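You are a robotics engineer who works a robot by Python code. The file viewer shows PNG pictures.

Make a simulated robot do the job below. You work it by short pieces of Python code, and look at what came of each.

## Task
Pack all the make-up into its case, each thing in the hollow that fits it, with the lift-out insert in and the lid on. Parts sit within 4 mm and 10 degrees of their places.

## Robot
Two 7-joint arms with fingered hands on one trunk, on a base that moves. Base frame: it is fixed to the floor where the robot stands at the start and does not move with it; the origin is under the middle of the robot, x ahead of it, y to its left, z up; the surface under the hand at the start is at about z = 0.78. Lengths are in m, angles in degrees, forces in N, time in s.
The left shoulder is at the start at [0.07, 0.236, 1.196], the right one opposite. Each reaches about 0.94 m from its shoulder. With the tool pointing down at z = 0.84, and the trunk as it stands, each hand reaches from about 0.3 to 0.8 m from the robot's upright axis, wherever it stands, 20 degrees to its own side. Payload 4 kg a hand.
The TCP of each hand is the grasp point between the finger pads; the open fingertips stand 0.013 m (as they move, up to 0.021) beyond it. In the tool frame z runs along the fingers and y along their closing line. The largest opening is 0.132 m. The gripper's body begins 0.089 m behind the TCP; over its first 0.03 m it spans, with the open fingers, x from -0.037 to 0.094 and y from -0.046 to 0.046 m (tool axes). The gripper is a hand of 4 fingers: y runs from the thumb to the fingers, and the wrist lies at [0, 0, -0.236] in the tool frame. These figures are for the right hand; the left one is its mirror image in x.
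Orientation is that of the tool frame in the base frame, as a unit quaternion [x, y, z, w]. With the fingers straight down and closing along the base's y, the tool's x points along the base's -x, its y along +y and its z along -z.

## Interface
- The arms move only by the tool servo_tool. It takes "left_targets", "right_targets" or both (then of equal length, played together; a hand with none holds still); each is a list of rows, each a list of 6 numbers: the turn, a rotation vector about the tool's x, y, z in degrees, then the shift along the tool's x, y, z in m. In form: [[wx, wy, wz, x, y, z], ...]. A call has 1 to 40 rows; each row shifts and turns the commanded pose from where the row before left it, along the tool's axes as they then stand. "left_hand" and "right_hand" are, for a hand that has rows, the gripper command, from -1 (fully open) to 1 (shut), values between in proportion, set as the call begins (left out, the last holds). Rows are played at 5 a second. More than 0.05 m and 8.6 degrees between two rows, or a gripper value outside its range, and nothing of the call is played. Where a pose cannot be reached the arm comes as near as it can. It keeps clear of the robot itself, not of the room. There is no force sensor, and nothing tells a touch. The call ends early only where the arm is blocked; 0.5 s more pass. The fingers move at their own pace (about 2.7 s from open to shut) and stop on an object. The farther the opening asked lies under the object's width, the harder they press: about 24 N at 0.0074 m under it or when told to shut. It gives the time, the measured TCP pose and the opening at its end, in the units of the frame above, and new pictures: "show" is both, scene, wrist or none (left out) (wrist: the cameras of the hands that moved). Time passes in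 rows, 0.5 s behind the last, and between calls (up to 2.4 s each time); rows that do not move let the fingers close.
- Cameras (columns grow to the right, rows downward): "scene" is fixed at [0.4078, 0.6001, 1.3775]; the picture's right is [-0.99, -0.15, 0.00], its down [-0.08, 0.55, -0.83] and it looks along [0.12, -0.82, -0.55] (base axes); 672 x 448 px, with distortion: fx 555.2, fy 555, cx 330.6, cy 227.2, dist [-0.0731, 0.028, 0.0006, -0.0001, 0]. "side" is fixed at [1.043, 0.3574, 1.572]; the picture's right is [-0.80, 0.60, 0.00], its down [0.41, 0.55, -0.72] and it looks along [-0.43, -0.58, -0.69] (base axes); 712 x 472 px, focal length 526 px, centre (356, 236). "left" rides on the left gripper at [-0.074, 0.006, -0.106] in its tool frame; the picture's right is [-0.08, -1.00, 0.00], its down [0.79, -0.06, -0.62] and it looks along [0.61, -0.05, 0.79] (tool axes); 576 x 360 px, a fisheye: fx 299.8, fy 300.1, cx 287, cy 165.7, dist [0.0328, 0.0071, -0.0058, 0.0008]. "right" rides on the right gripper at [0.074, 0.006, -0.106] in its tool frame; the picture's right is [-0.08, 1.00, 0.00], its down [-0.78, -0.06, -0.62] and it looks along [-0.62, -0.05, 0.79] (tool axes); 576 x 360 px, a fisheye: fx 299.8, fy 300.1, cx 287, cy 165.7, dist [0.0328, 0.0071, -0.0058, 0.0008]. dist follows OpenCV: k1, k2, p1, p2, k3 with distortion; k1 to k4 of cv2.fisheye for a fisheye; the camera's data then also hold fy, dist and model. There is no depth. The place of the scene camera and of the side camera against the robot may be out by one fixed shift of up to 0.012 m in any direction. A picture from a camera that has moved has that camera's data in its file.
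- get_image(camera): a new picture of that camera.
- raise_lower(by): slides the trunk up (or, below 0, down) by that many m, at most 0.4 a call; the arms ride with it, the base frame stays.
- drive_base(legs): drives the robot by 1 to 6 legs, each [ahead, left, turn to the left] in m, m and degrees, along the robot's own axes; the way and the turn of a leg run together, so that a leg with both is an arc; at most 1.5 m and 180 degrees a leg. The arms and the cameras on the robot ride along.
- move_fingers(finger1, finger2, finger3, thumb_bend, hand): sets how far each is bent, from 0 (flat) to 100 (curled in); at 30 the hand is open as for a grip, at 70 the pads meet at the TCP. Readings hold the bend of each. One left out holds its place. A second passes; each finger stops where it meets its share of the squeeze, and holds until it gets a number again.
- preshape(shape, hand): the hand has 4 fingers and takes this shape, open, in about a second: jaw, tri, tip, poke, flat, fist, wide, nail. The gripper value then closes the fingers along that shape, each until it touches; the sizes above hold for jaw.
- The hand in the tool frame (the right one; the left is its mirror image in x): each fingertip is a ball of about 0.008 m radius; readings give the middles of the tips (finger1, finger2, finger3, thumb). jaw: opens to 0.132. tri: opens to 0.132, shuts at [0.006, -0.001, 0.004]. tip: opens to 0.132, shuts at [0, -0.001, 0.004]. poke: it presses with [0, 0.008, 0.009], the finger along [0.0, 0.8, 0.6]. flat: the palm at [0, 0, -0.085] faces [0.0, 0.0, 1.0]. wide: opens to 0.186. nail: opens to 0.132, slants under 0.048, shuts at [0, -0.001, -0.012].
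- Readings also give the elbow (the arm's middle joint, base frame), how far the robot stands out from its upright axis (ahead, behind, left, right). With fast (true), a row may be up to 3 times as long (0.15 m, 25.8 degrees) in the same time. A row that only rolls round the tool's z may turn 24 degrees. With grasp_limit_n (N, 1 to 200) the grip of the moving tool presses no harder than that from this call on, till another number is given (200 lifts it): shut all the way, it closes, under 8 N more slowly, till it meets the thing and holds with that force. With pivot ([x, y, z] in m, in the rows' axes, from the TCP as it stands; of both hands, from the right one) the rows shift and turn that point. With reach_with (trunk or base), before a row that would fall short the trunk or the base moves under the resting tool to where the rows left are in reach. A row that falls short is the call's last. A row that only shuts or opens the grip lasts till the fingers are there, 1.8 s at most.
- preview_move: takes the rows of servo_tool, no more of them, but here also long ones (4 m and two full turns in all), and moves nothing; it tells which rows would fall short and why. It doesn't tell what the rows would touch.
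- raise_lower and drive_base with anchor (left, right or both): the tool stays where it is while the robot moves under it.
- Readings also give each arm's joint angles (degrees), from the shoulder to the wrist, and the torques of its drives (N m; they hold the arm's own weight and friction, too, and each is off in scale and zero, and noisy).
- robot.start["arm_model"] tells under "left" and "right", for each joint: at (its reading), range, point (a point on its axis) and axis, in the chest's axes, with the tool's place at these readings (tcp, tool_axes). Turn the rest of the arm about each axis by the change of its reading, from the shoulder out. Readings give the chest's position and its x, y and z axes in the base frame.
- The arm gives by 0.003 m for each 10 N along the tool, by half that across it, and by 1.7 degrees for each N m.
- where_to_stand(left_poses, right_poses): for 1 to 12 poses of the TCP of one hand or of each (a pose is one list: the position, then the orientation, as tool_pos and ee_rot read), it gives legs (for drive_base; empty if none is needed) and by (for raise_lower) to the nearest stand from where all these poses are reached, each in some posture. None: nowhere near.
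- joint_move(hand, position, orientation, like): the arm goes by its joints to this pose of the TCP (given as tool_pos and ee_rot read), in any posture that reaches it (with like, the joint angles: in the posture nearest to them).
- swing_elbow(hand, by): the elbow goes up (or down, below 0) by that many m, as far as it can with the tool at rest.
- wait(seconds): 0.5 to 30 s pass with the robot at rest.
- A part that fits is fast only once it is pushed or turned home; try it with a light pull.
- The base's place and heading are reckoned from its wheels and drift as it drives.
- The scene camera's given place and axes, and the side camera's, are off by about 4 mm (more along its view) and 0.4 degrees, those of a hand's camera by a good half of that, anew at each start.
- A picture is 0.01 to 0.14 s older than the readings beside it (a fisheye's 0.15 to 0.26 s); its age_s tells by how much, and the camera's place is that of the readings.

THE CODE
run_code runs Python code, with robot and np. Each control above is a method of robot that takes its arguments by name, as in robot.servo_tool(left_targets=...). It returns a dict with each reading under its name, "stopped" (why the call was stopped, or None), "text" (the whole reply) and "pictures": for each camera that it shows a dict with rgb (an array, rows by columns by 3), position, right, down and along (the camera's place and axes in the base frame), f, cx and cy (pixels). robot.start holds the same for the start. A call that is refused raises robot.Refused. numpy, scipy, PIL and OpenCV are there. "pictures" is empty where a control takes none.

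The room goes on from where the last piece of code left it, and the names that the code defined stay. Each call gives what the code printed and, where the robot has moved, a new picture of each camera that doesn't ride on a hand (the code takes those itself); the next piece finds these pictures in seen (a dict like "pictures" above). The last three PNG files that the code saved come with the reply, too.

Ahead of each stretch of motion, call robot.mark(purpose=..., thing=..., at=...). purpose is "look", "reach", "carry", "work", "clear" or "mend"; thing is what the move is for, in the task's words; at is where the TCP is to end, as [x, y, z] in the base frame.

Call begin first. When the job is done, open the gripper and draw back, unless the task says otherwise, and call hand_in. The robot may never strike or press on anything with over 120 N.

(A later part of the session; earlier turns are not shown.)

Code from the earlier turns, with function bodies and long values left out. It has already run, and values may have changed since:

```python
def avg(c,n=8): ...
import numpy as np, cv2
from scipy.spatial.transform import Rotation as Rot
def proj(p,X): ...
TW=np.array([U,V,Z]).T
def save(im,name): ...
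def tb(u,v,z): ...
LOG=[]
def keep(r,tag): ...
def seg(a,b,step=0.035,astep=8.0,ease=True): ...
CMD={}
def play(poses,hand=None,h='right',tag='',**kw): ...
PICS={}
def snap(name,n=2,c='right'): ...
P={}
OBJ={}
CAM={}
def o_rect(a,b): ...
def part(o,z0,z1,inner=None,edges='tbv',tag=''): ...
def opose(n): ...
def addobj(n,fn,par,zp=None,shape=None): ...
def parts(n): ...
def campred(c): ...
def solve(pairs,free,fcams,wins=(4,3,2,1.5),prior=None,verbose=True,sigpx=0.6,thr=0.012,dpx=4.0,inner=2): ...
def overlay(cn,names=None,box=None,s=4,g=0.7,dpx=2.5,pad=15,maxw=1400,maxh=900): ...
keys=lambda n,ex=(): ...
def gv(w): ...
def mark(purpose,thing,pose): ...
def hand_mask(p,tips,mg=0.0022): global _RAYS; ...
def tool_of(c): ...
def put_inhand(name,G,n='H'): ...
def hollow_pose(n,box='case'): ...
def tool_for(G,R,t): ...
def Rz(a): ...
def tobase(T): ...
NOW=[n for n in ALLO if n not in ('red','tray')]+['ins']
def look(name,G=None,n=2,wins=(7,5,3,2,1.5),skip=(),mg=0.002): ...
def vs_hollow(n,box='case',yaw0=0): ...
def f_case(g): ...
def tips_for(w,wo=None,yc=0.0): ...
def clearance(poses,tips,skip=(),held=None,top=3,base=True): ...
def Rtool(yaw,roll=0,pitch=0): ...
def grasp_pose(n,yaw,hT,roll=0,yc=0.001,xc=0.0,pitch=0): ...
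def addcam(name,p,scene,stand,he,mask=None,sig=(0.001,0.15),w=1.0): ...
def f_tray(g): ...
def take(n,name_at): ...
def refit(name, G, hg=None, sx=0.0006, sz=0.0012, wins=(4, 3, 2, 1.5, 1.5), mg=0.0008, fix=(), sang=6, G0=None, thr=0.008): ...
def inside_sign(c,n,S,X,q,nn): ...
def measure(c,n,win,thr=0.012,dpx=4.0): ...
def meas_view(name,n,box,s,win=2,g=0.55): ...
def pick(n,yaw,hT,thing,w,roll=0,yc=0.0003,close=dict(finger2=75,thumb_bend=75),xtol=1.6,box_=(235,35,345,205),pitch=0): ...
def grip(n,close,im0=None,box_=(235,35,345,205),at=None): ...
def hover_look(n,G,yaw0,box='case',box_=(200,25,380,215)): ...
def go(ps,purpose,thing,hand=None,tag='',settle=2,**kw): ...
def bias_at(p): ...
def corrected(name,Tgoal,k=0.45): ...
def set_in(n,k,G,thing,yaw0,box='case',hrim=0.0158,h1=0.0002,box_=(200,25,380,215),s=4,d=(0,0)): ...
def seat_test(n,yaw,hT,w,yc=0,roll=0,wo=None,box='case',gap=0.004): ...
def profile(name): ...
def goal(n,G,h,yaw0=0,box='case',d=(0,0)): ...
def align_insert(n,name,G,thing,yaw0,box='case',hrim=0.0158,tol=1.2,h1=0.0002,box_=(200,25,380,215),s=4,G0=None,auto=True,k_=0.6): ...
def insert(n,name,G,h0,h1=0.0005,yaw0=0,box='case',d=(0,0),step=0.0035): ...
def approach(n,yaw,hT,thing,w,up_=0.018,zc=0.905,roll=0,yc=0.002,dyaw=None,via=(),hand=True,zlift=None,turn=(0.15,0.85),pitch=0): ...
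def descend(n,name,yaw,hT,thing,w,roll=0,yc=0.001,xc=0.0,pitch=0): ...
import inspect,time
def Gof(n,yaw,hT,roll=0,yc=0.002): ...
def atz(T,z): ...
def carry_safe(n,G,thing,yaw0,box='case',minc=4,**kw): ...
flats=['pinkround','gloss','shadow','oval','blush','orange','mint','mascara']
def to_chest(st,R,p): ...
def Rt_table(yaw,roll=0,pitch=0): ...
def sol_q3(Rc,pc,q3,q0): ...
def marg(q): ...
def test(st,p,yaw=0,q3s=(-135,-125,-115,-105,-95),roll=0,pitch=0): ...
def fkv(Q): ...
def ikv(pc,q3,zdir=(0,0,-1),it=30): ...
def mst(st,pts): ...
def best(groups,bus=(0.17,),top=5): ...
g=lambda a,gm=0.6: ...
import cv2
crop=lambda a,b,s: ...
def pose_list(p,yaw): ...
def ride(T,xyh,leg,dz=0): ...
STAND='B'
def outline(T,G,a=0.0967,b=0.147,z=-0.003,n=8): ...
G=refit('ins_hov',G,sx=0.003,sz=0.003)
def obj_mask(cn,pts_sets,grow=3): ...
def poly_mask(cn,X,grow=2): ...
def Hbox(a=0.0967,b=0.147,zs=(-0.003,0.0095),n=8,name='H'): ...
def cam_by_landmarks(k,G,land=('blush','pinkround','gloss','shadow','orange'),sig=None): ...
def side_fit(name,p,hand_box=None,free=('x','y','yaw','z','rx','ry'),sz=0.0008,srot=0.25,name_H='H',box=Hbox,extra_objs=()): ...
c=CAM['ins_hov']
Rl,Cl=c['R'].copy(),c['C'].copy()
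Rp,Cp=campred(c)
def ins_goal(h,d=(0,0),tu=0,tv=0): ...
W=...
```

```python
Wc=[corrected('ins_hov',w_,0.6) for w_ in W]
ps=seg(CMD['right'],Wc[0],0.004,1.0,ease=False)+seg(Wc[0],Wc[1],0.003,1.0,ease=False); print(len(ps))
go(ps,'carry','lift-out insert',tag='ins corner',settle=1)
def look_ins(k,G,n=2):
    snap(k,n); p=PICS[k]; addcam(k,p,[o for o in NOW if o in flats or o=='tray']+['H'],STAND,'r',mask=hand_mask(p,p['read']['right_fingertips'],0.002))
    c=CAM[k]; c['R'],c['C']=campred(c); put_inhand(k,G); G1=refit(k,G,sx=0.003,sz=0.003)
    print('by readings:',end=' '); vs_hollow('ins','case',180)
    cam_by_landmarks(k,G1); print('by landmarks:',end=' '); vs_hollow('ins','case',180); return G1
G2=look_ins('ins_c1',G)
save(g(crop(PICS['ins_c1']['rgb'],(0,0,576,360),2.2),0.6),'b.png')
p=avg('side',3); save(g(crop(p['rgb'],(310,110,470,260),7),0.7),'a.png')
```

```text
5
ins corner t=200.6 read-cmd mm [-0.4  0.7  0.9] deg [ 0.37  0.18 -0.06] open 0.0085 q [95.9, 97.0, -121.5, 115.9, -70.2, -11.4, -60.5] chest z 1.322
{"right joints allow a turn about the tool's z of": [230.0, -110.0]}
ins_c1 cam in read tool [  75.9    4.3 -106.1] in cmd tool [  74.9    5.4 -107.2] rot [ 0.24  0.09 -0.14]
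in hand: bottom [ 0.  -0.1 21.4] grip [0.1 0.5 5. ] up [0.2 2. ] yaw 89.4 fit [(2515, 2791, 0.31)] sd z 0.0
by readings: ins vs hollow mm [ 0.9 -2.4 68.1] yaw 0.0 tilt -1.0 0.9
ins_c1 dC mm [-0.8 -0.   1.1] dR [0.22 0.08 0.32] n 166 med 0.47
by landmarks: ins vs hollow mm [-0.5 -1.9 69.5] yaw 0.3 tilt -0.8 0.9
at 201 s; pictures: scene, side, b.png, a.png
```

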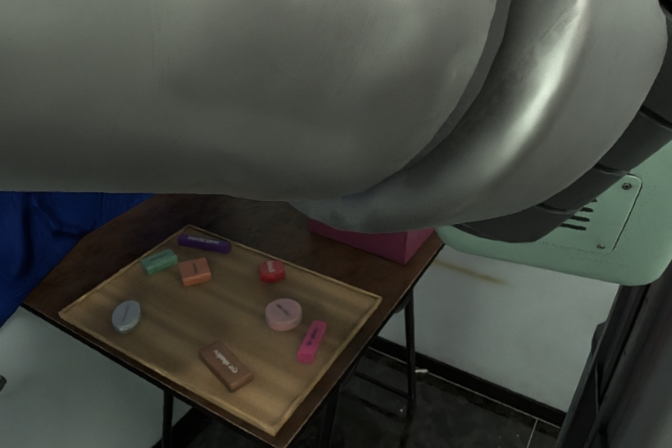

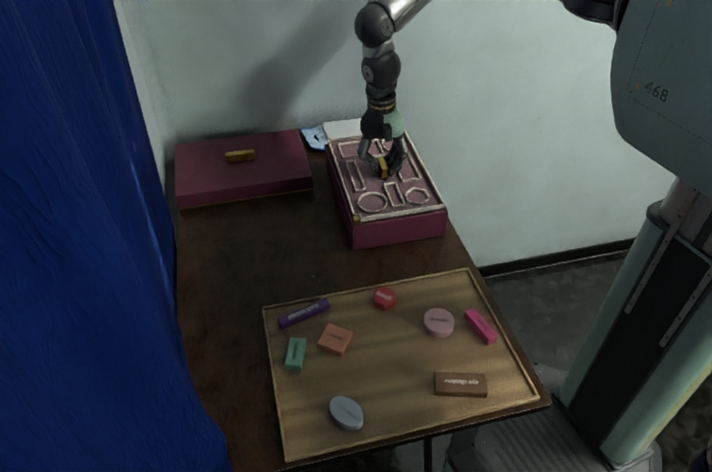

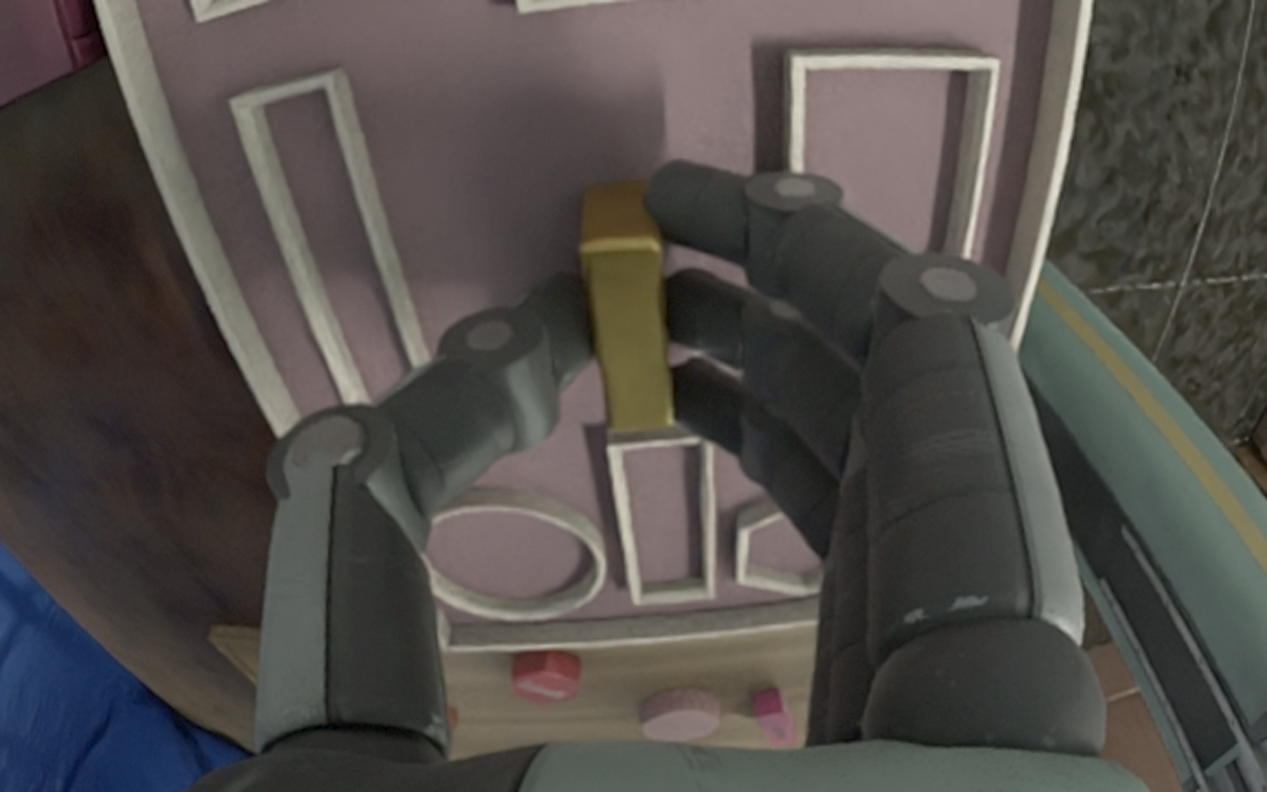

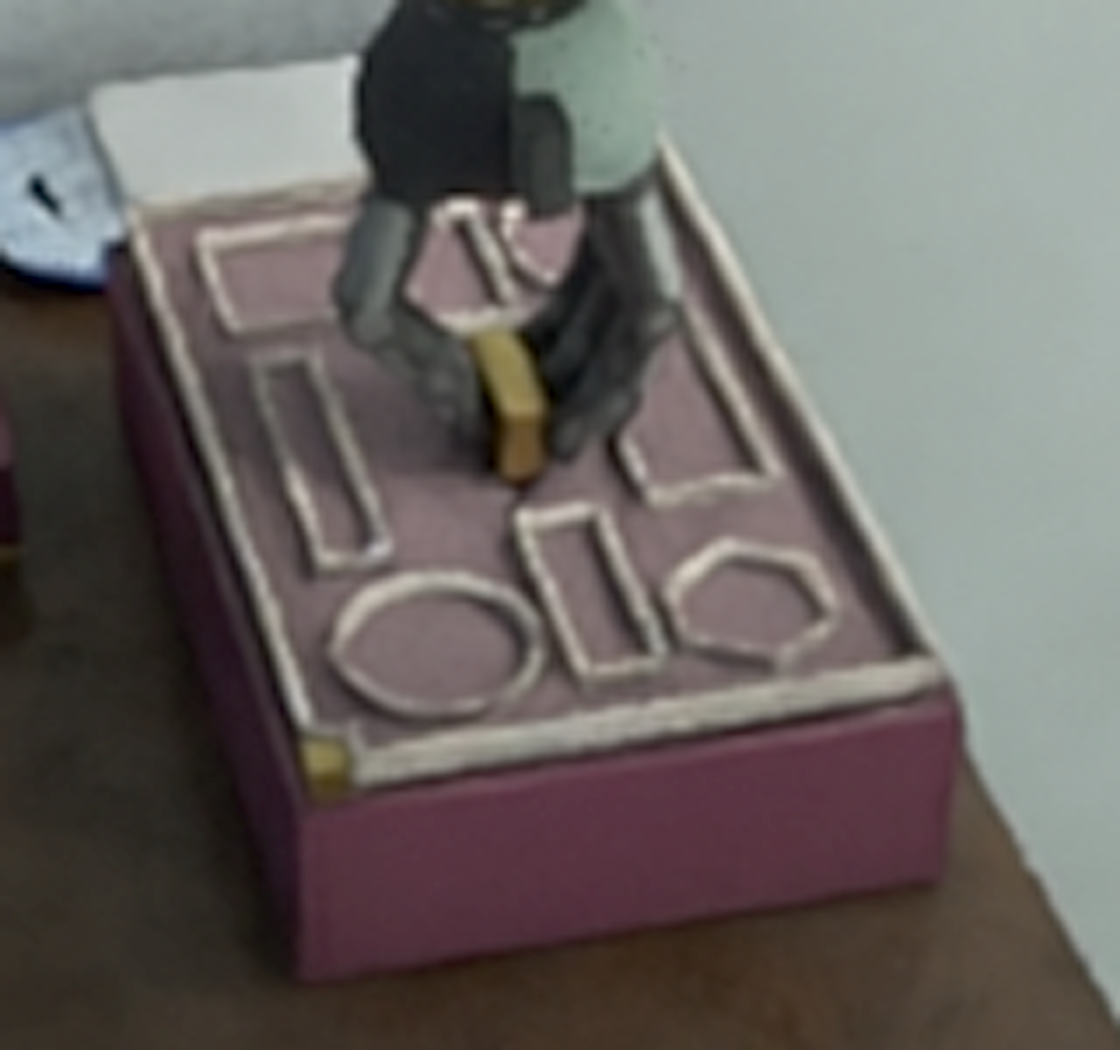

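```python
G=G2; c=CAM['ins_c1']; Rp,Cp=campred(c); c['C']=0.7*c['C']+0.3*Cp; put_inhand('ins_c1',G); vs_hollow('ins','case',180)
W2=corrected('ins_c1',ins_goal(0.0677,(0.001,0.0009),1.1,0.8),0.6); W3=corrected('ins_c1',ins_goal(0.0622,(0.0006,0.0005),0,0),0.6)
ps=seg(CMD['right'],W2,0.0018,1.0,ease=False)+seg(W2,W3,0.002,0.5,ease=False); print(len(ps))
go(ps,'carry','lift-out insert',tag='ins seat',settle=2)
G3=look_ins('ins_c2',G); PICS['ins_c2']['contact']=True
print(LOG[-1]['right_joint torques'],LOG[-2]['right_joint torques'])
save(g(crop(PICS['ins_c2']['rgb'],(0,0,576,360),2.2),0.6),'b.png')
p=avg('side',3); PICS['side_c2']=p; save(g(crop(p['rgb'],(310,110,470,260),7),0.7),'a.png')
```

```text
ins vs hollow mm [-0.2 -1.9 69.1] yaw 0.3 tilt -0.8 0.9
5
ins seat t=202.1 read-cmd mm [-0.7 -0.7  2.1] deg [-0.01 -0.12 -0.01] open 0.0088 q [95.2, 97.5, -122.0, 115.6, -67.8, -11.1, -61.3] chest z 1.3214
{"right joints allow a turn about the tool's z of": [230.0, -110.0]}
ins_c2 cam in read tool [  73.7    5.9 -106.7] in cmd tool [  74.7    6.7 -108.6] rot [ 0.04  0.05 -0.15]
in hand: bottom [ 0.1  0.1 21. ] grip [0.1 0.6 4.6] up [0.3 1.8] yaw 89.5 fit [(2513, 2789, 0.3)] sd z 0.0
by readings: ins vs hollow mm [ 0.9  0.2 62.3] yaw -0.3 tilt 0.0 0.2
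ins_c2 dC mm [-0.2 -0.4  0.7] dR [0.18 0.07 0.15] n 190 med 0.37
by landmarks: ins vs hollow mm [ 0.4  0.2 63.2] yaw -0.2 tilt 0.2 0.2
[5.45, -3.93, 8.03, 1.92, -0.04, 0.13, 0.1] [5.85, -2.78, 9.04, 2.28, -0.19, -0.15, 0.02]
at 202 s; pictures: scene, side, b.png, a.png
```

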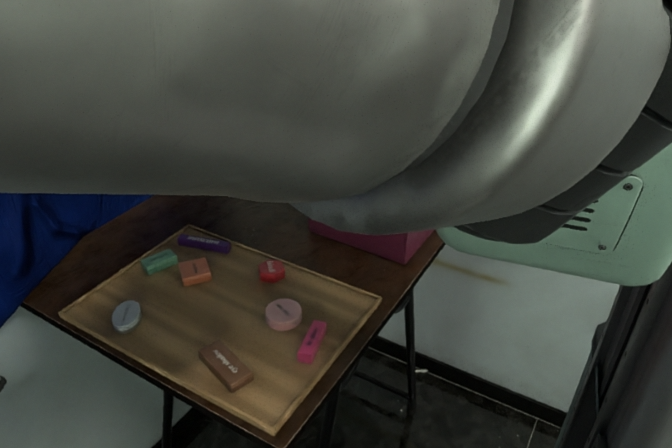

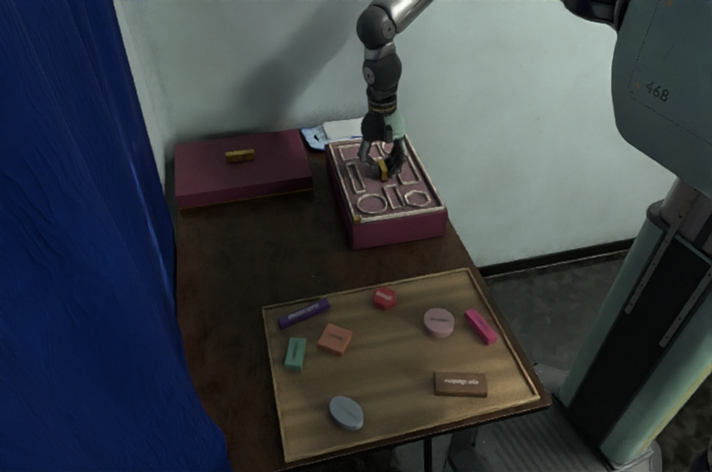

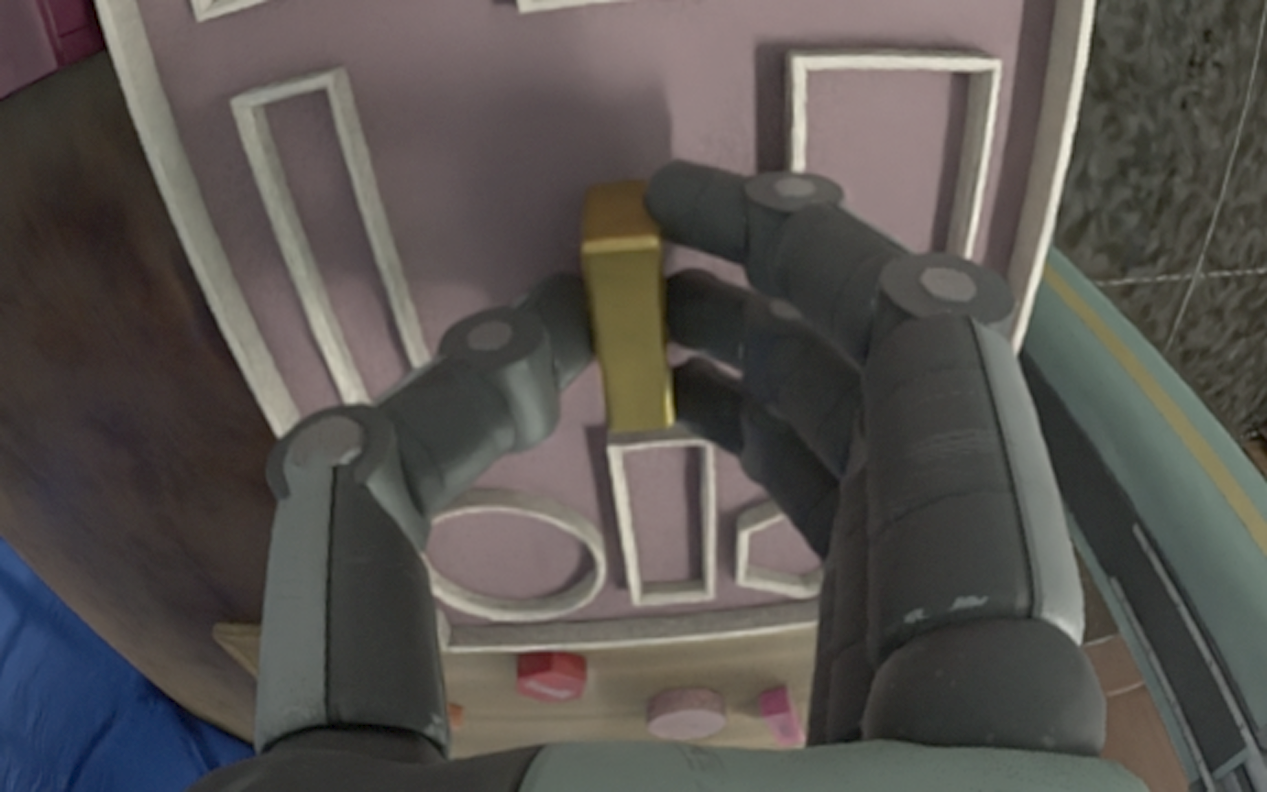

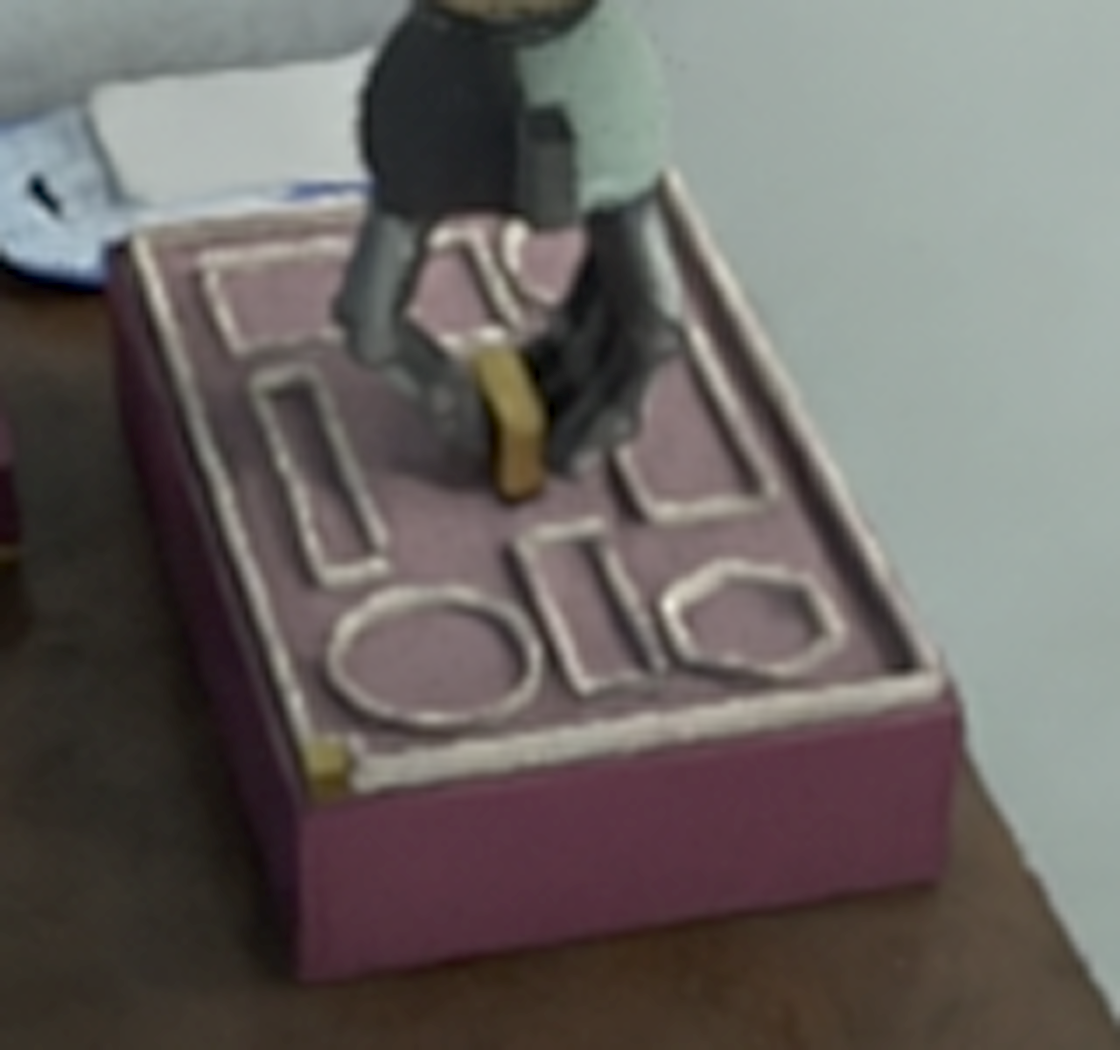

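```python
mark('clear','lift-out insert',CMD['right'])
r=play([CMD['right']]*3,hand=gv(0.03),tag='release ins',grasp_limit_n=10)
# the insert's new place in my model; older pictures keep the old one
addobj('ins_old',OBJ['ins']['fn'],dict(x=P['ins.x'],y=P['ins.y'],yaw=P['ins.yaw']),zp='g.zi_old',shape='ins'); P['g.zi_old']=P['g.zi']
for c in CAM.values(): c['scene']=['ins_old' if o=='ins' else o for o in c['scene']]
P['ins.x'],P['ins.y'],P['ins.yaw'],P['g.zi']=P['H.x'],P['H.y'],P['case.yaw']+180-0.2,P['g.zc']+0.063
LOW=[o for o in NOW if o.endswith('_p')]
NOW[:]=[o for o in NOW if o not in LOW]+['ins']; print(NOW,opose('ins'))
def tips2(w,yc=-0.001): return np.array([[0.023,0.103,-0.02],[0,yc+w/2+0.009,0.005],[-0.023,0.103,-0.02],[0,yc-w/2-0.009,0.004]])
print(tips_for(0.03))
HT=dict(pinkround=0.0178,gloss=0.0195,shadow=0.0175,oval=0.016,blush=0.0175,orange=0.0168,mint=0.0172,mascara=0.016)
def seat2(n,yaw,w,others,hT=0.019):
    keepN=list(NOW); tmp=[]
    for o,y0 in others:
        Rh,t=hollow_pose(o,'ins'); m=o+'_t'; addobj(m,OBJ[o]['fn'],dict(x=t[0],y=t[1],yaw=P['ins.yaw']+y0,rx=0,ry=0,dz=0),zp='g.zi',shape=o); tmp.append(m)
    NOW[:]=['case','ins']+tmp
    Rh,t=hollow_pose(n,'ins'); T=tobase((Rtool(yaw),t+[0,0,hT])); cl=clearance([T],tips2(w),top=6)
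    NOW[:]=keepN; return [(a,b) for a,b,_ in cl if not a.startswith('ins:'+n)][:3]
Y0=dict(pinkround=0,gloss=90,shadow=90,oval=90,blush=90,orange=0,mint=90,mascara=90)
allo=lambda ex: [(o,Y0[o]) for o in flats if o not in ex]
for n,w,yaws,ex in [('oval',0.041,(89.3,-90.7),('mint',)),('orange',0.0475,(89.3,-90.7),('mint',)),('orange',0.0475,(-0.7,179.3),()),('mint',0.0566,(-0.7,179.3),()),('gloss',0.0704,(-0.7,179.3),()),('gloss',0.0193,(89.3,-90.7),('pinkround','blush')),
                    ('blush',0.041,(89.3,-90.7),('gloss',)),('blush',0.041,(29.3,149.3,-30.7,-150.7),()),('pinkround',0.055,(89.3,-90.7,60,120),('gloss',)),('pinkround',0.055,(0,20,40,-20,-40,140,160,180),()),('shadow',0.036,(89.3,-90.7),()),('mascara',0.016,(89.3,-90.7),())]:
    for yaw in yaws: print(n,'without',ex,yaw,seat2(n,yaw,w+0.008,allo((n,)+ex)))
```

```text
release ins t=203.9 read-cmd mm [-2.3 -1.8  0.1] deg [-0.01 -0.12 -0.16] open 0.0293 q [95.1, 97.4, -122.2, 115.6, -67.5, -11.2, -61.3] chest z 1.3213
{"right joints allow a turn about the tool's z of": [230.0, -110.0]}
['pinkround', 'gloss', 'shadow', 'oval', 'blush', 'orange', 'mint', 'mascara', 'case', 'tray', 'ins'] (array([[-1.   , -0.016,  0.   ],
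       [ 0.016, -1.   ,  0.   ],
       [ 0.   ,  0.   ,  1.   ]]), array([ 0.543, -0.189,  0.85 ]))
[[0.023, 0.023, 0.005], [0, 0.023, 0.0055], [-0.023, 0.023, 0.005], [0, -0.0235, 0.004]]
oval without ('mint',) 89.3 [('ins:mint:f4', -1.1), ('case:wall:f2', 11.0), ('orange_t::f4', 30.8)]
oval without ('mint',) -90.7 [('ins:mint:f2', -0.8), ('case:wall:f4', 8.7), ('orange_t::f3', 12.1)]
orange without ('mint',) 89.3 [('ins:mint:f2', -0.8), ('case:wall:f4', 8.4), ('oval_t::f1', 14.8)]
orange without ('mint',) -90.7 [('ins:mint:f4', -1.2), ('case:wall:f2', 10.6), ('oval_t::f4', 31.3)]
orange without () -0.7 [('ins:edge:f4', -0.1), ('mascara_t::f2', 3.7), ('case:wall:f4', 8.3)]
orange without () 179.3 [('ins:mascara:f4', 1.6), ('mascara_t::f4', 2.5), ('case:wall:f2', 10.5)]
mint without () -0.7 [('ins:edge:f4', 2.8), ('case:wall:f4', 10.8), ('shadow_t::f1', 13.6)]
mint without () 179.3 [('case:wall:f2', 13.3), ('orange_t::f2', 21.1), ('shadow_t::f4', 25.1)]
gloss without () -0.7 [('case:wall:f2', 11.8), ('blush_t::f2', 23.0), ('shadow_t::f4', 24.4)]
gloss without () 179.3 [('ins:handle:f2', 1.0), ('case:wall:f4', 9.5), ('shadow_t::f3', 13.6)]
gloss without ('pinkround', 'blush') 89.3 [('ins:pinkround:f4', -1.3), ('shadow_t::f1', 18.4), ('case:wall:f3', 28.7)]
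gloss without ('pinkround', 'blush') -90.7 [('ins:blush:f4', -1.2), ('mascara_t::f3', 15.6), ('case:wall:f1', 29.2)]
blush without ('gloss',) 89.3 [('ins:gloss:f4', -1.3), ('case:wall:f2', 12.5), ('pinkround_t::f4', 25.5)]
blush without ('gloss',) -90.7 [('ins:gloss:f2', -0.8), ('case:wall:f4', 10.1), ('pinkround_t::f3', 10.8)]
blush without () 29.3 [('gloss_t::f4', 8.8), ('case:post:f2', 12.2), ('shadow_t::f4', 19.8)]
blush without () 149.3 [('shadow_t::f1', 10.6), ('case:wall:f4', 11.0), ('gloss_t::f4', 12.9)]
blush without () -30.7 [('case:wall:f2', 13.3), ('gloss_t::f2', 14.4), ('shadow_t::f4', 19.1)]
blush without () -150.7 [('gloss_t::f1', 7.2), ('shadow_t::f3', 11.0), ('case:post:f4', 11.0)]
pinkround without ('gloss',) 89.3 [('ins:edge:f4', -2.9), ('case:wall:f4', 5.9), ('blush_t::f3', 12.7)]
pinkround without ('gloss',) -90.7 [('ins:gloss:f4', -1.3), ('case:wall:f2', 7.8), ('blush_t::f4', 26.0)]
pinkround without ('gloss',) 60 [('ins:gloss:f2', 0.2), ('case:wall:f4', 9.2), ('blush_t::f1', 10.9)]
pinkround without ('gloss',) 120 [('ins:gloss:f2', 0.6), ('case:key:f4', 7.4), ('blush_t::f3', 12.8)]
pinkround without () 0 [('mascara_t::f4', -1.3), ('ins:mascara:f4', -0.6), ('case:wall:f2', 8.0)]
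pinkround without () 20 [('mascara_t::f4', -0.5), ('ins:mascara:f4', 0.5), ('case:wall:f2', 9.7)]
pinkround without () 40 [('mascara_t::f4', 7.7), ('gloss_t::f2', 9.6), ('case:wall:f2', 15.3)]
pinkround without () -20 [('ins:edge:f2', 1.4), ('case:wall:f2', 9.5), ('mascara_t::f4', 11.7)]
pinkround without () -40 [('case:key:f2', 5.4), ('gloss_t::f4', 6.2), ('mascara_t::f4', 26.1)]
pinkround without () 140 [('ins:handle:f1', 1.7), ('case:key:f4', 3.3), ('gloss_t::f2', 6.5)]
pinkround without () 160 [('ins:edge:f4', -1.1), ('case:wall:f4', 7.5), ('gloss_t::f3', 10.6)]
pinkround without () 180 [('ins:edge:f4', -2.7), ('mascara_t::f2', 0.5), ('case:wall:f4', 6.1)]
shadow without () 89.3 [('ins:edge:f2', 0.7), ('case:wall:f2', 9.6), ('gloss_t::f4', 40.8)]
shadow without () -90.7 [('ins:handle:f2', -2.4), ('case:wall:f4', 7.5), ('mascara_t::f3', 16.7)]
mascara without () 89.3 [('ins:handle:f1', -0.4), ('case:wall:f4', 9.6), ('shadow_t::f1', 13.8)]
mascara without () -90.7 [('case:wall:f2', 12.0), ('gloss_t::f4', 47.5), ('shadow_t::f4', 56.7)]
at 204 s; pictures: scene, side
```

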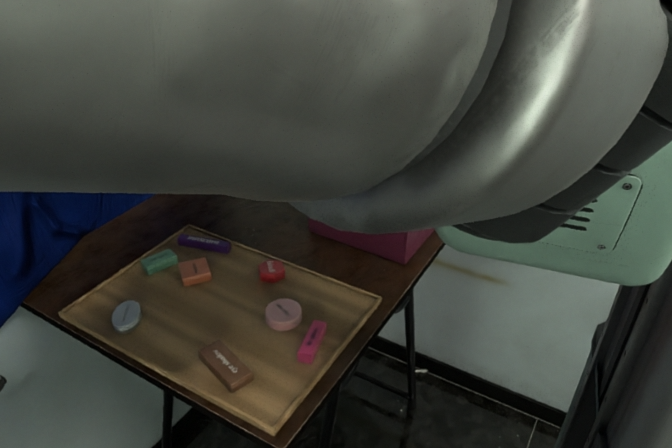

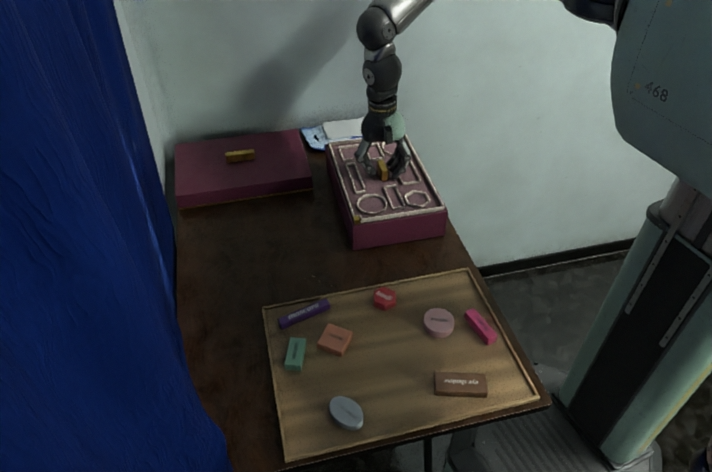

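```python
T0=CMD['right']; T1=(tobase((Rtool(92),np.zeros(3)))[0],T0[1]+tb(0,0.004,0.042))
ps=seg(T0,T1,0.014); print(len(ps),clearance(ps,tips_for(0.03)))
go(ps,'clear','lift-out insert',tag='off ins',settle=0)
robot.mark(purpose='reach',thing='oval compact',at=[float(v) for v in tb(P['oval.x'],P['oval.y'],0.80)])
r=robot.preshape(shape='tip',hand='right'); r['cmd']=CMD['right']; LOG.append(keep(r,'tip') if len(inspect.signature(keep).parameters)>1 else r); LOG[-1]['cmd']=CMD['right']
print(np.round(np.array(r['right_fingertips'])*1000,1).tolist(),r['right_bend'],r['right_opening'])
look('ins_off',n=3,skip=('ins','case'))
save(overlay('ins_off',list(NOW),(0,0,576,360),2.6,g=0.6,maxw=1500,maxh=940),'a.png')
save(g(crop(PICS['ins_off']['rgb'],(0,0,576,360),2.6),0.6),'b.png')
```

```text
5 [('ins:handle:f1', 6.3, 1), ('ins:handle:f2', 6.4, 0), ('case:teal:f4', 60.2, 0)]
off ins t=205.2 read-cmd mm [-2.7  0.8  2.1] deg [ 0.16 -0.03 -0.28] open 0.0293 q [96.8, 102.6, -114.9, 121.5, -74.7, -10.8, -63.3] chest z 1.3213
{"right joints allow a turn about the tool's z of": [230.0, -110.0]}
[[22.8, 95.4, -5.7], [0.4, 72.9, 4.9], [-23.1, 98.7, -9.6], [-0.3, -70.6, 4.3]] [9.0, 31.0, 5.0, 32.0] 0.1304
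ins_off cam in read tool [  72.5    5.1 -105.1] in cmd tool [  72.1    7.5 -106.8] rot [ 0.13 -0.17 -0.27]
ins_off dC mm [-1.2  0.2  0.6] dR [-0.07  0.2   0.04] n 428 med 0.47
at 206 s; pictures: scene, side, a.png, b.png
```

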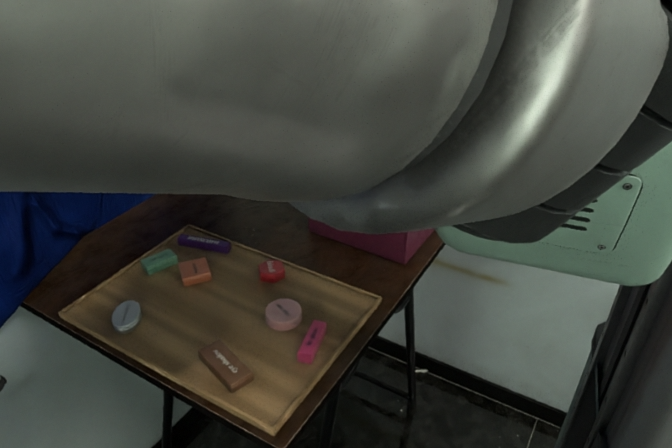

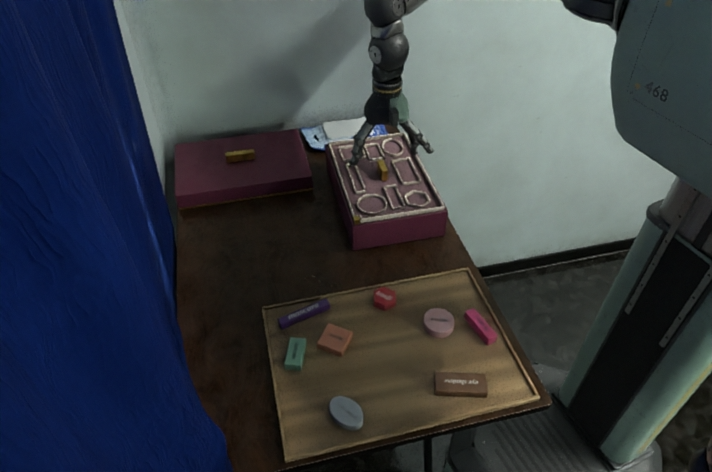

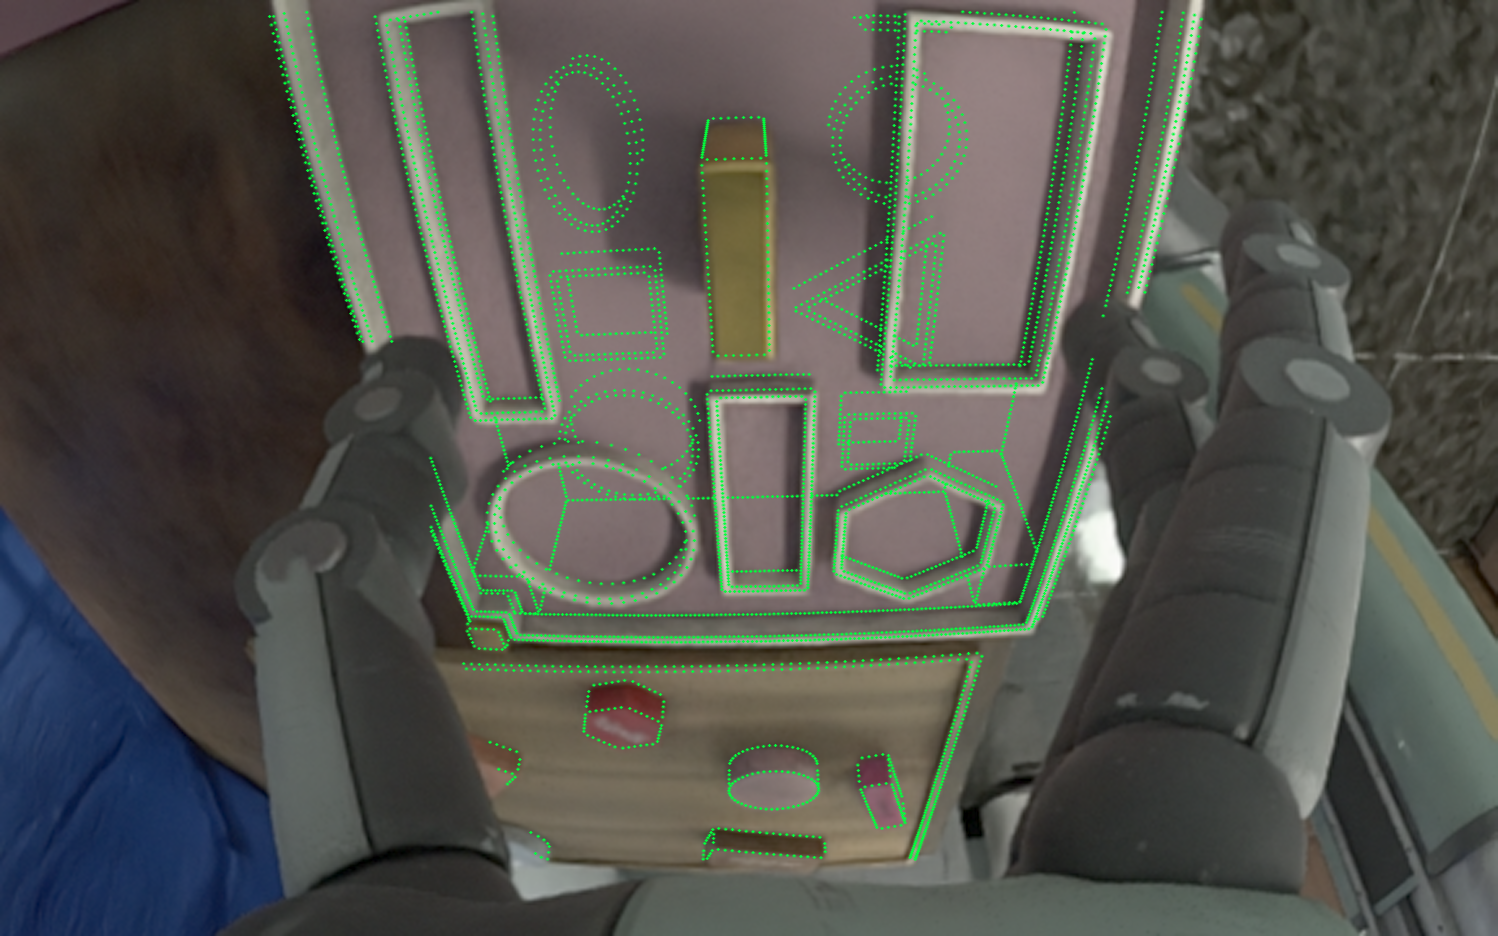

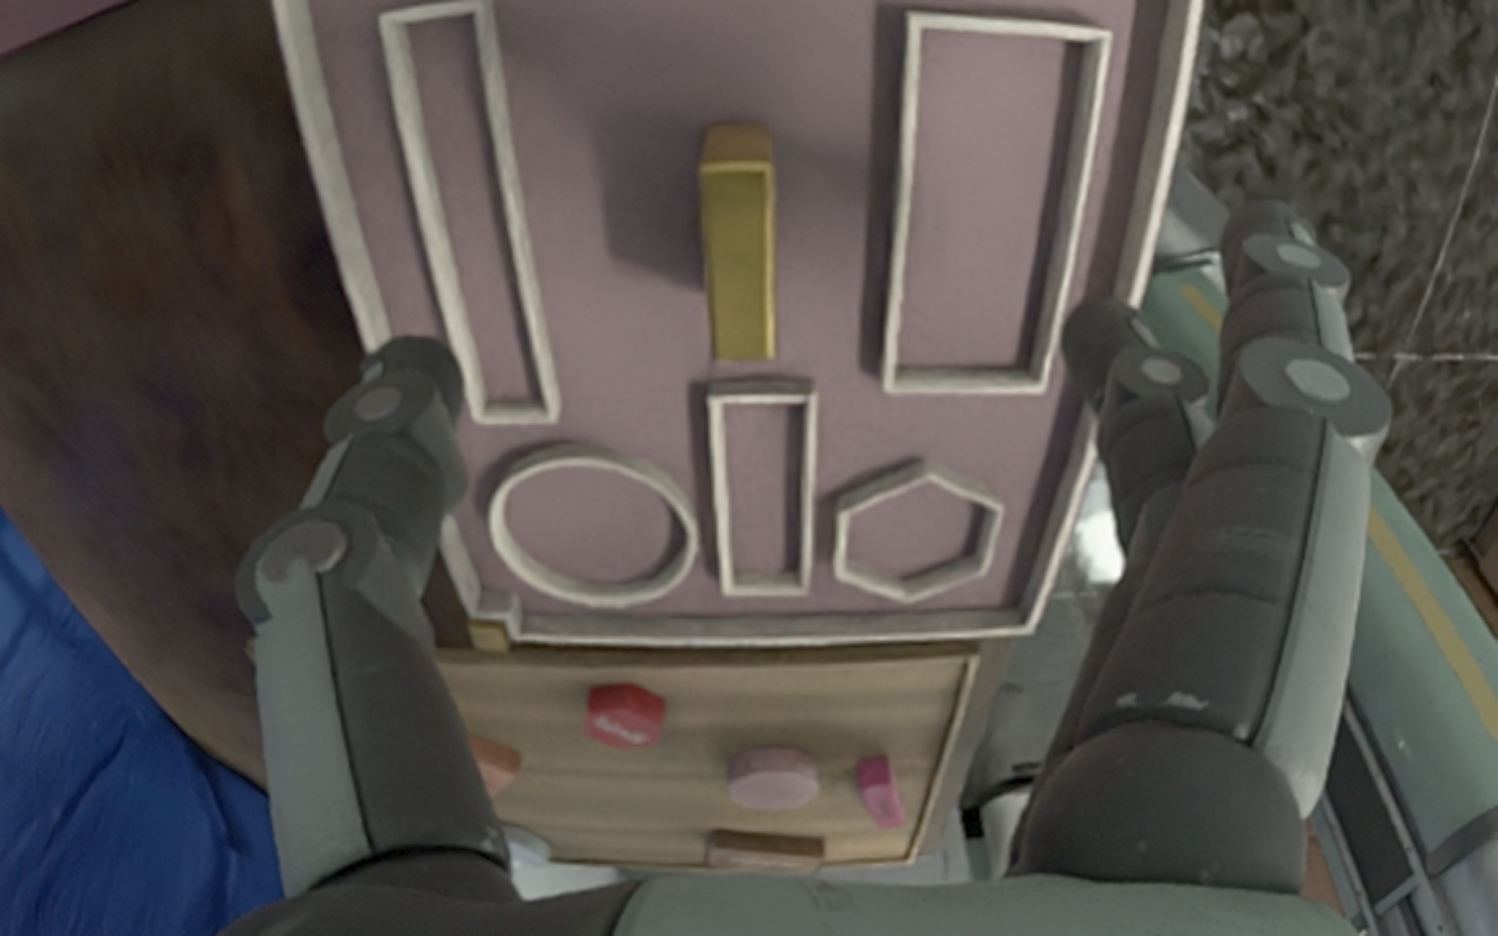

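```python
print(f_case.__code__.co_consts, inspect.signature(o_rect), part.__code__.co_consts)
pp=OBJ['case']['fn']
ps_c=parts('case'); print([(p_['tag'],round(p_['z0'],4),round(p_['z1'],4),p_['edges']) for p_ in ps_c if p_['tag'] in('wall','key','post')]); print(ps_c[0].keys())
```

```text
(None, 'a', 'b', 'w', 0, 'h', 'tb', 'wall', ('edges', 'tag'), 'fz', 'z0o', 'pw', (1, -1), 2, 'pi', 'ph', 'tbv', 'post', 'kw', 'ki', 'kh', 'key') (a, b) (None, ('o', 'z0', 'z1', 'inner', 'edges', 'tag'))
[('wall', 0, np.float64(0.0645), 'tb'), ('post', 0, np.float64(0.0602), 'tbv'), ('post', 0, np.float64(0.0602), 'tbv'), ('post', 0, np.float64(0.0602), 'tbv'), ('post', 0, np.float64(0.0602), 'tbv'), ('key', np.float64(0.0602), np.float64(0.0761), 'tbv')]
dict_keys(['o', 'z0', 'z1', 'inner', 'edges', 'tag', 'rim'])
at 206 s; pictures: none, as the robot has not moved
```

```python
def f_shell(p):
    a,b,w=p['a'],p['b'],p['w']; key=[q for q in f_case(p) if q['tag']=='key'][0]
    return [part(o_rect(a+2*w,b+2*w),-p['fz'],0.060,edges='bv',tag='wall'),key]
addobj('shell',f_shell,dict(x=P['case.x'],y=P['case.y'],yaw=P['case.yaw']),zp='g.zc',shape='case')
NOW[NOW.index('case')]='shell'
CAM['ins_off']['scene']=list(NOW)
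views=['ins_off']; held=['ins_hov','ins_c1','ins_up']
prs=[('ins_off',o) for o in NOW]+[('ins_pre','ins_old'),('ins_at','ins_old'),('B0','ins_old'),('B0','case'),('ins_pre','case')]
fr=['ins.x','ins.y','ins.yaw','g.zi','ins_old.x','ins_old.y','ins_old.yaw','g.zi_old']+[k for k in keys('ins') if k.split('.')[1] not in('x','y','yaw','fz') and not k.split('.')[1].startswith(('oval','orange','mint'))]
pr={k:(P[k],0.001) for k in fr}; pr['ins.yaw']=(P['ins.yaw'],0.5); pr['ins_old.yaw']=(P['ins_old.yaw'],0.5); pr['ins.t']=(0.0021,0.0001)
for k in ('ins.shadowy','ins.mascaray'): pr[k]=(0,0.0003)
st_,sd=solve(prs,fr,['ins_off','ins_pre','ins_at','B0'],wins=(3,2.5,2,1.5,1.5),prior=pr,dpx=3)
print({k.replace('ins.',''):round(float(P[k]*(1 if k.endswith(('yaw','.2')) else 1000)),2) for k in fr})
print('insert vs case mm',(P['ins.x']-P['case.x'])*1000,(P['ins.y']-P['case.y'])*1000,(P['g.zi']-P['g.zc'])*1000,P['ins.yaw']-P['case.yaw']-180)
save(meas_view('ins_off','ins',(80,0,490,270),3.6),'a.png')
def tips2(w,yc=-0.001): return np.array([[0.023,0.101,-0.012],[0,yc+w/2+0.009,0.005],[-0.023,0.101,-0.012],[0,yc-w/2-0.009,0.004]])
tips_for_jaw=tips_for
def tips_for(w,wo=None,yc=-0.001): return tips2(w,yc)
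def seat2(n,yaw,w,others,hT=0.0205):
    keepN=list(NOW); tmp=[]
    for o,y0 in others:
        Rh,t=hollow_pose(o,'ins'); m=o+'_t'; addobj(m,OBJ[o]['fn'],dict(x=t[0],y=t[1],yaw=P['ins.yaw']+y0,rx=0,ry=0,dz=0),zp='g.zi',shape=o); tmp.append(m)
    NOW[:]=['shell','ins']+tmp
    Rh,t=hollow_pose(n,'ins'); T=tobase((Rtool(yaw),t+[0,0,hT])); cl=clearance([T],tips2(w),top=6)
    NOW[:]=keepN; return [(a,b) for a,b,_ in cl if not a.startswith('ins:'+n)][:3]
order=[('oval',0.041,123.5,89.3),('shadow',0.036,163.2,89.3),('orange',0.0475,53,89.3),('mascara',0.016,15.7,89.3),('pinkround',0.055,60,40),('blush',0.041,15.8,29.3),('gloss',0.0704,13.9,-0.7),('mint',0.0566,-19,-0.7)]
done=[]
for n,w,yp,yq in order:
    print(n,'pick',[(a,b) for a,b,_ in clearance([tobase(grasp_pose(n,yp,HT[n],0,-0.001))],tips2(w+0.014),skip=(n,)+tuple(o for o,_ in done))],'| seat',seat2(n,yq,w+0.008,done)); done.append((n,Y0[n]))
print(seat2('mascara',-90.7,0.024,done[:3]))
```

```text
Traceback (most recent call last):
  File "code136", line 12, in <module>
    st_,sd=solve(prs,fr,['ins_off','ins_pre','ins_at','B0'],wins=(3,2.5,2,1.5,1.5),prior=pr,dpx=3)
           ~~~~~^^^^^^^^^^^^^^^^^^^^^^^^^^^^^^^^^^^^^^^^^^^^^^^^^^^^^^^^^^^^^^^^^^^^^^^^^^^^^^^^^^
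  File "code136", line 2, in f_shell
    a,b,w=p['a'],p['b'],p['w']; key=[q for q in f_case(p) if q['tag']=='key'][0]
          ~^^^^^
TypeError: 'function' object is not subscriptable
at 206 s; pictures: none, as the robot has not moved
```

```python
def f_shell(p):
    a,b,w=p('a'),p('b'),p('w'); key=[q for q in f_case(p) if q['tag']=='key'][0]
    return [part(o_rect(a+2*w,b+2*w),-p('fz'),0.060,edges='bv',tag='wall'),key]
OBJ['shell']['fn']=f_shell
st_,sd=solve(prs,fr,['ins_off','ins_pre','ins_at','B0'],wins=(3,2.5,2,1.5,1.5),prior=pr,dpx=3)
print({k.replace('ins.',''):round(float(P[k]*(1 if k.endswith(('yaw','.2')) else 1000)),2) for k in fr})
print('insert vs case mm',(P['ins.x']-P['case.x'])*1000,(P['ins.y']-P['case.y'])*1000,(P['g.zi']-P['g.zc'])*1000,P['ins.yaw']-P['case.yaw']-180)
save(meas_view('ins_off','ins',(80,0,490,270),3.6),'a.png')
def tips2(w,yc=-0.001): return np.array([[0.023,0.101,-0.012],[0,yc+w/2+0.009,0.005],[-0.023,0.101,-0.012],[0,yc-w/2-0.009,0.004]])
tips_for_jaw=tips_for
def tips_for(w,wo=None,yc=-0.001): return tips2(w,yc)
def seat2(n,yaw,w,others,hT=0.0205):
    keepN=list(NOW); tmp=[]
    for o,y0 in others:
        Rh,t=hollow_pose(o,'ins'); m=o+'_t'; addobj(m,OBJ[o]['fn'],dict(x=t[0],y=t[1],yaw=P['ins.yaw']+y0,rx=0,ry=0,dz=0),zp='g.zi',shape=o); tmp.append(m)
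    NOW[:]=['shell','ins']+tmp
    Rh,t=hollow_pose(n,'ins'); T=tobase((Rtool(yaw),t+[0,0,hT])); cl=clearance([T],tips2(w),top=6)
    NOW[:]=keepN; return [(a,b) for a,b,_ in cl if not a.startswith('ins:'+n)][:3]
order=[('oval',0.041,123.5,89.3),('shadow',0.036,163.2,89.3),('orange',0.0475,53,89.3),('mascara',0.016,15.7,89.3),('pinkround',0.055,60,40),('blush',0.041,15.8,29.3),('gloss',0.0704,13.9,-0.7),('mint',0.0566,-19,-0.7)]
done=[]
for n,w,yp,yq in order:
    print(n,'pick',[(a,b) for a,b,_ in clearance([tobase(grasp_pose(n,yp,HT[n],0,-0.001))],tips2(w+0.014),skip=(n,)+tuple(o for o,_ in done))],'| seat',seat2(n,yq,w+0.008,done)); done.append((n,Y0[n]))
print(seat2('mascara',-90.7,0.024,done[:3]))
```

```text
ins_off dC mm [-1.3 -0.5  0.4] dR [-0.03  0.01  0.11] n 2521 med 0.44
ins_pre dC mm [ 0.4 -0.4  0.4] dR [ 0.11  0.21 -0.01] n 1713 med 0.31
ins_at dC mm [-0.2 -0.1  1.3] dR [ 0.03  0.24 -0.06] n 1687 med 0.32
B0 dC mm [-0.6  0.3  1.8] dR [0.02 0.22 0.03] n 1308 med 0.25
{'x': 542.13, 'y': -188.58, 'yaw': 179.03, 'g.zi': 850.78, 'ins_old.x': 869.8, 'ins_old.y': -90.16, 'ins_old.yaw': -0.01, 'g.zi_old': 782.72, 'a': 193.61, 'b': 294.86, 'nt': 12.53, 'h': 8.9, 'w': 3.05, 't': 2.35, 'hr': 6.54, 'hw': 12.06, 'hl': 43.33, 'hh': 28.08, 'pinkround': 58.53, 'blush': 25.67, 'glossa': 72.9, 'glossb': 22.75, 'shadowa': 87.75, 'shadowb': 38.67, 'mascaraa': 102.18, 'mascarab': 18.94, 'pinkroundx': -47.99, 'pinkroundy': -97.83, 'blushx': 49.98, 'blushy': -101.97, 'glossx': 3.99, 'glossy': -84.99, 'shadowx': 55.93, 'shadowy': -0.21, 'mascarax': -61.87, 'mascaray': -0.23}
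insert vs case mm -0.05069039521843344 0.3457321001162639 64.09304283074901 -0.25941763847038146
oval pick [('tray::f4', 16.1), ('orange::f1', 51.2), ('mint::f1', 104.9)] | seat [('ins:mint:f4', 0.3), ('shell:wall:f4', 10.8)]
shadow pick [('pinkround::f1', 3.7), ('tray::f4', 8.0), ('gloss::f3', 14.0)] | seat [('ins:edge:f2', 1.9), ('shell:wall:f4', 10.8), ('oval_t::f4', 62.5)]
orange pick [('mint::f4', 14.7), ('mascara::f4', 30.9), ('blush::f1', 72.3)] | seat [('ins:mint:f2', 0.7), ('oval_t::f1', 9.3), ('shell:wall:f4', 10.8)]
mascara pick [('mint::f3', 10.8), ('blush::f1', 98.1), ('ins:edge:f4', 173.1)] | seat [('ins:handle:f1', 1.4), ('shadow_t::f1', 7.3), ('shell:wall:f4', 10.8)]
pinkround pick [('gloss::f3', 3.6), ('tray::f1', 17.8), ('blush::f4', 38.1)] | seat [('mascara_t::f4', 7.3), ('shell:wall:f4', 10.8), ('shadow_t::f1', 89.1)]
blush pick [('tray::f4', -0.6), ('ins:edge:f4', 94.0)] | seat [('shell:wall:f4', 10.8), ('shadow_t::f4', 19.7), ('pinkround_t::f4', 47.2)]
gloss pick [] | seat [('ins:handle:f4', 3.9), ('shell:wall:f4', 10.8), ('blush_t::f2', 22.9)]
mint pick [] | seat [('shadow_t::f1', 10.8), ('shell:wall:f4', 10.8), ('orange_t::f4', 20.2)]
[('shell:wall:f4', 10.8), ('shadow_t::f4', 57.4), ('orange_t::f4', 65.1)]
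at 206 s; pictures: a.png
```

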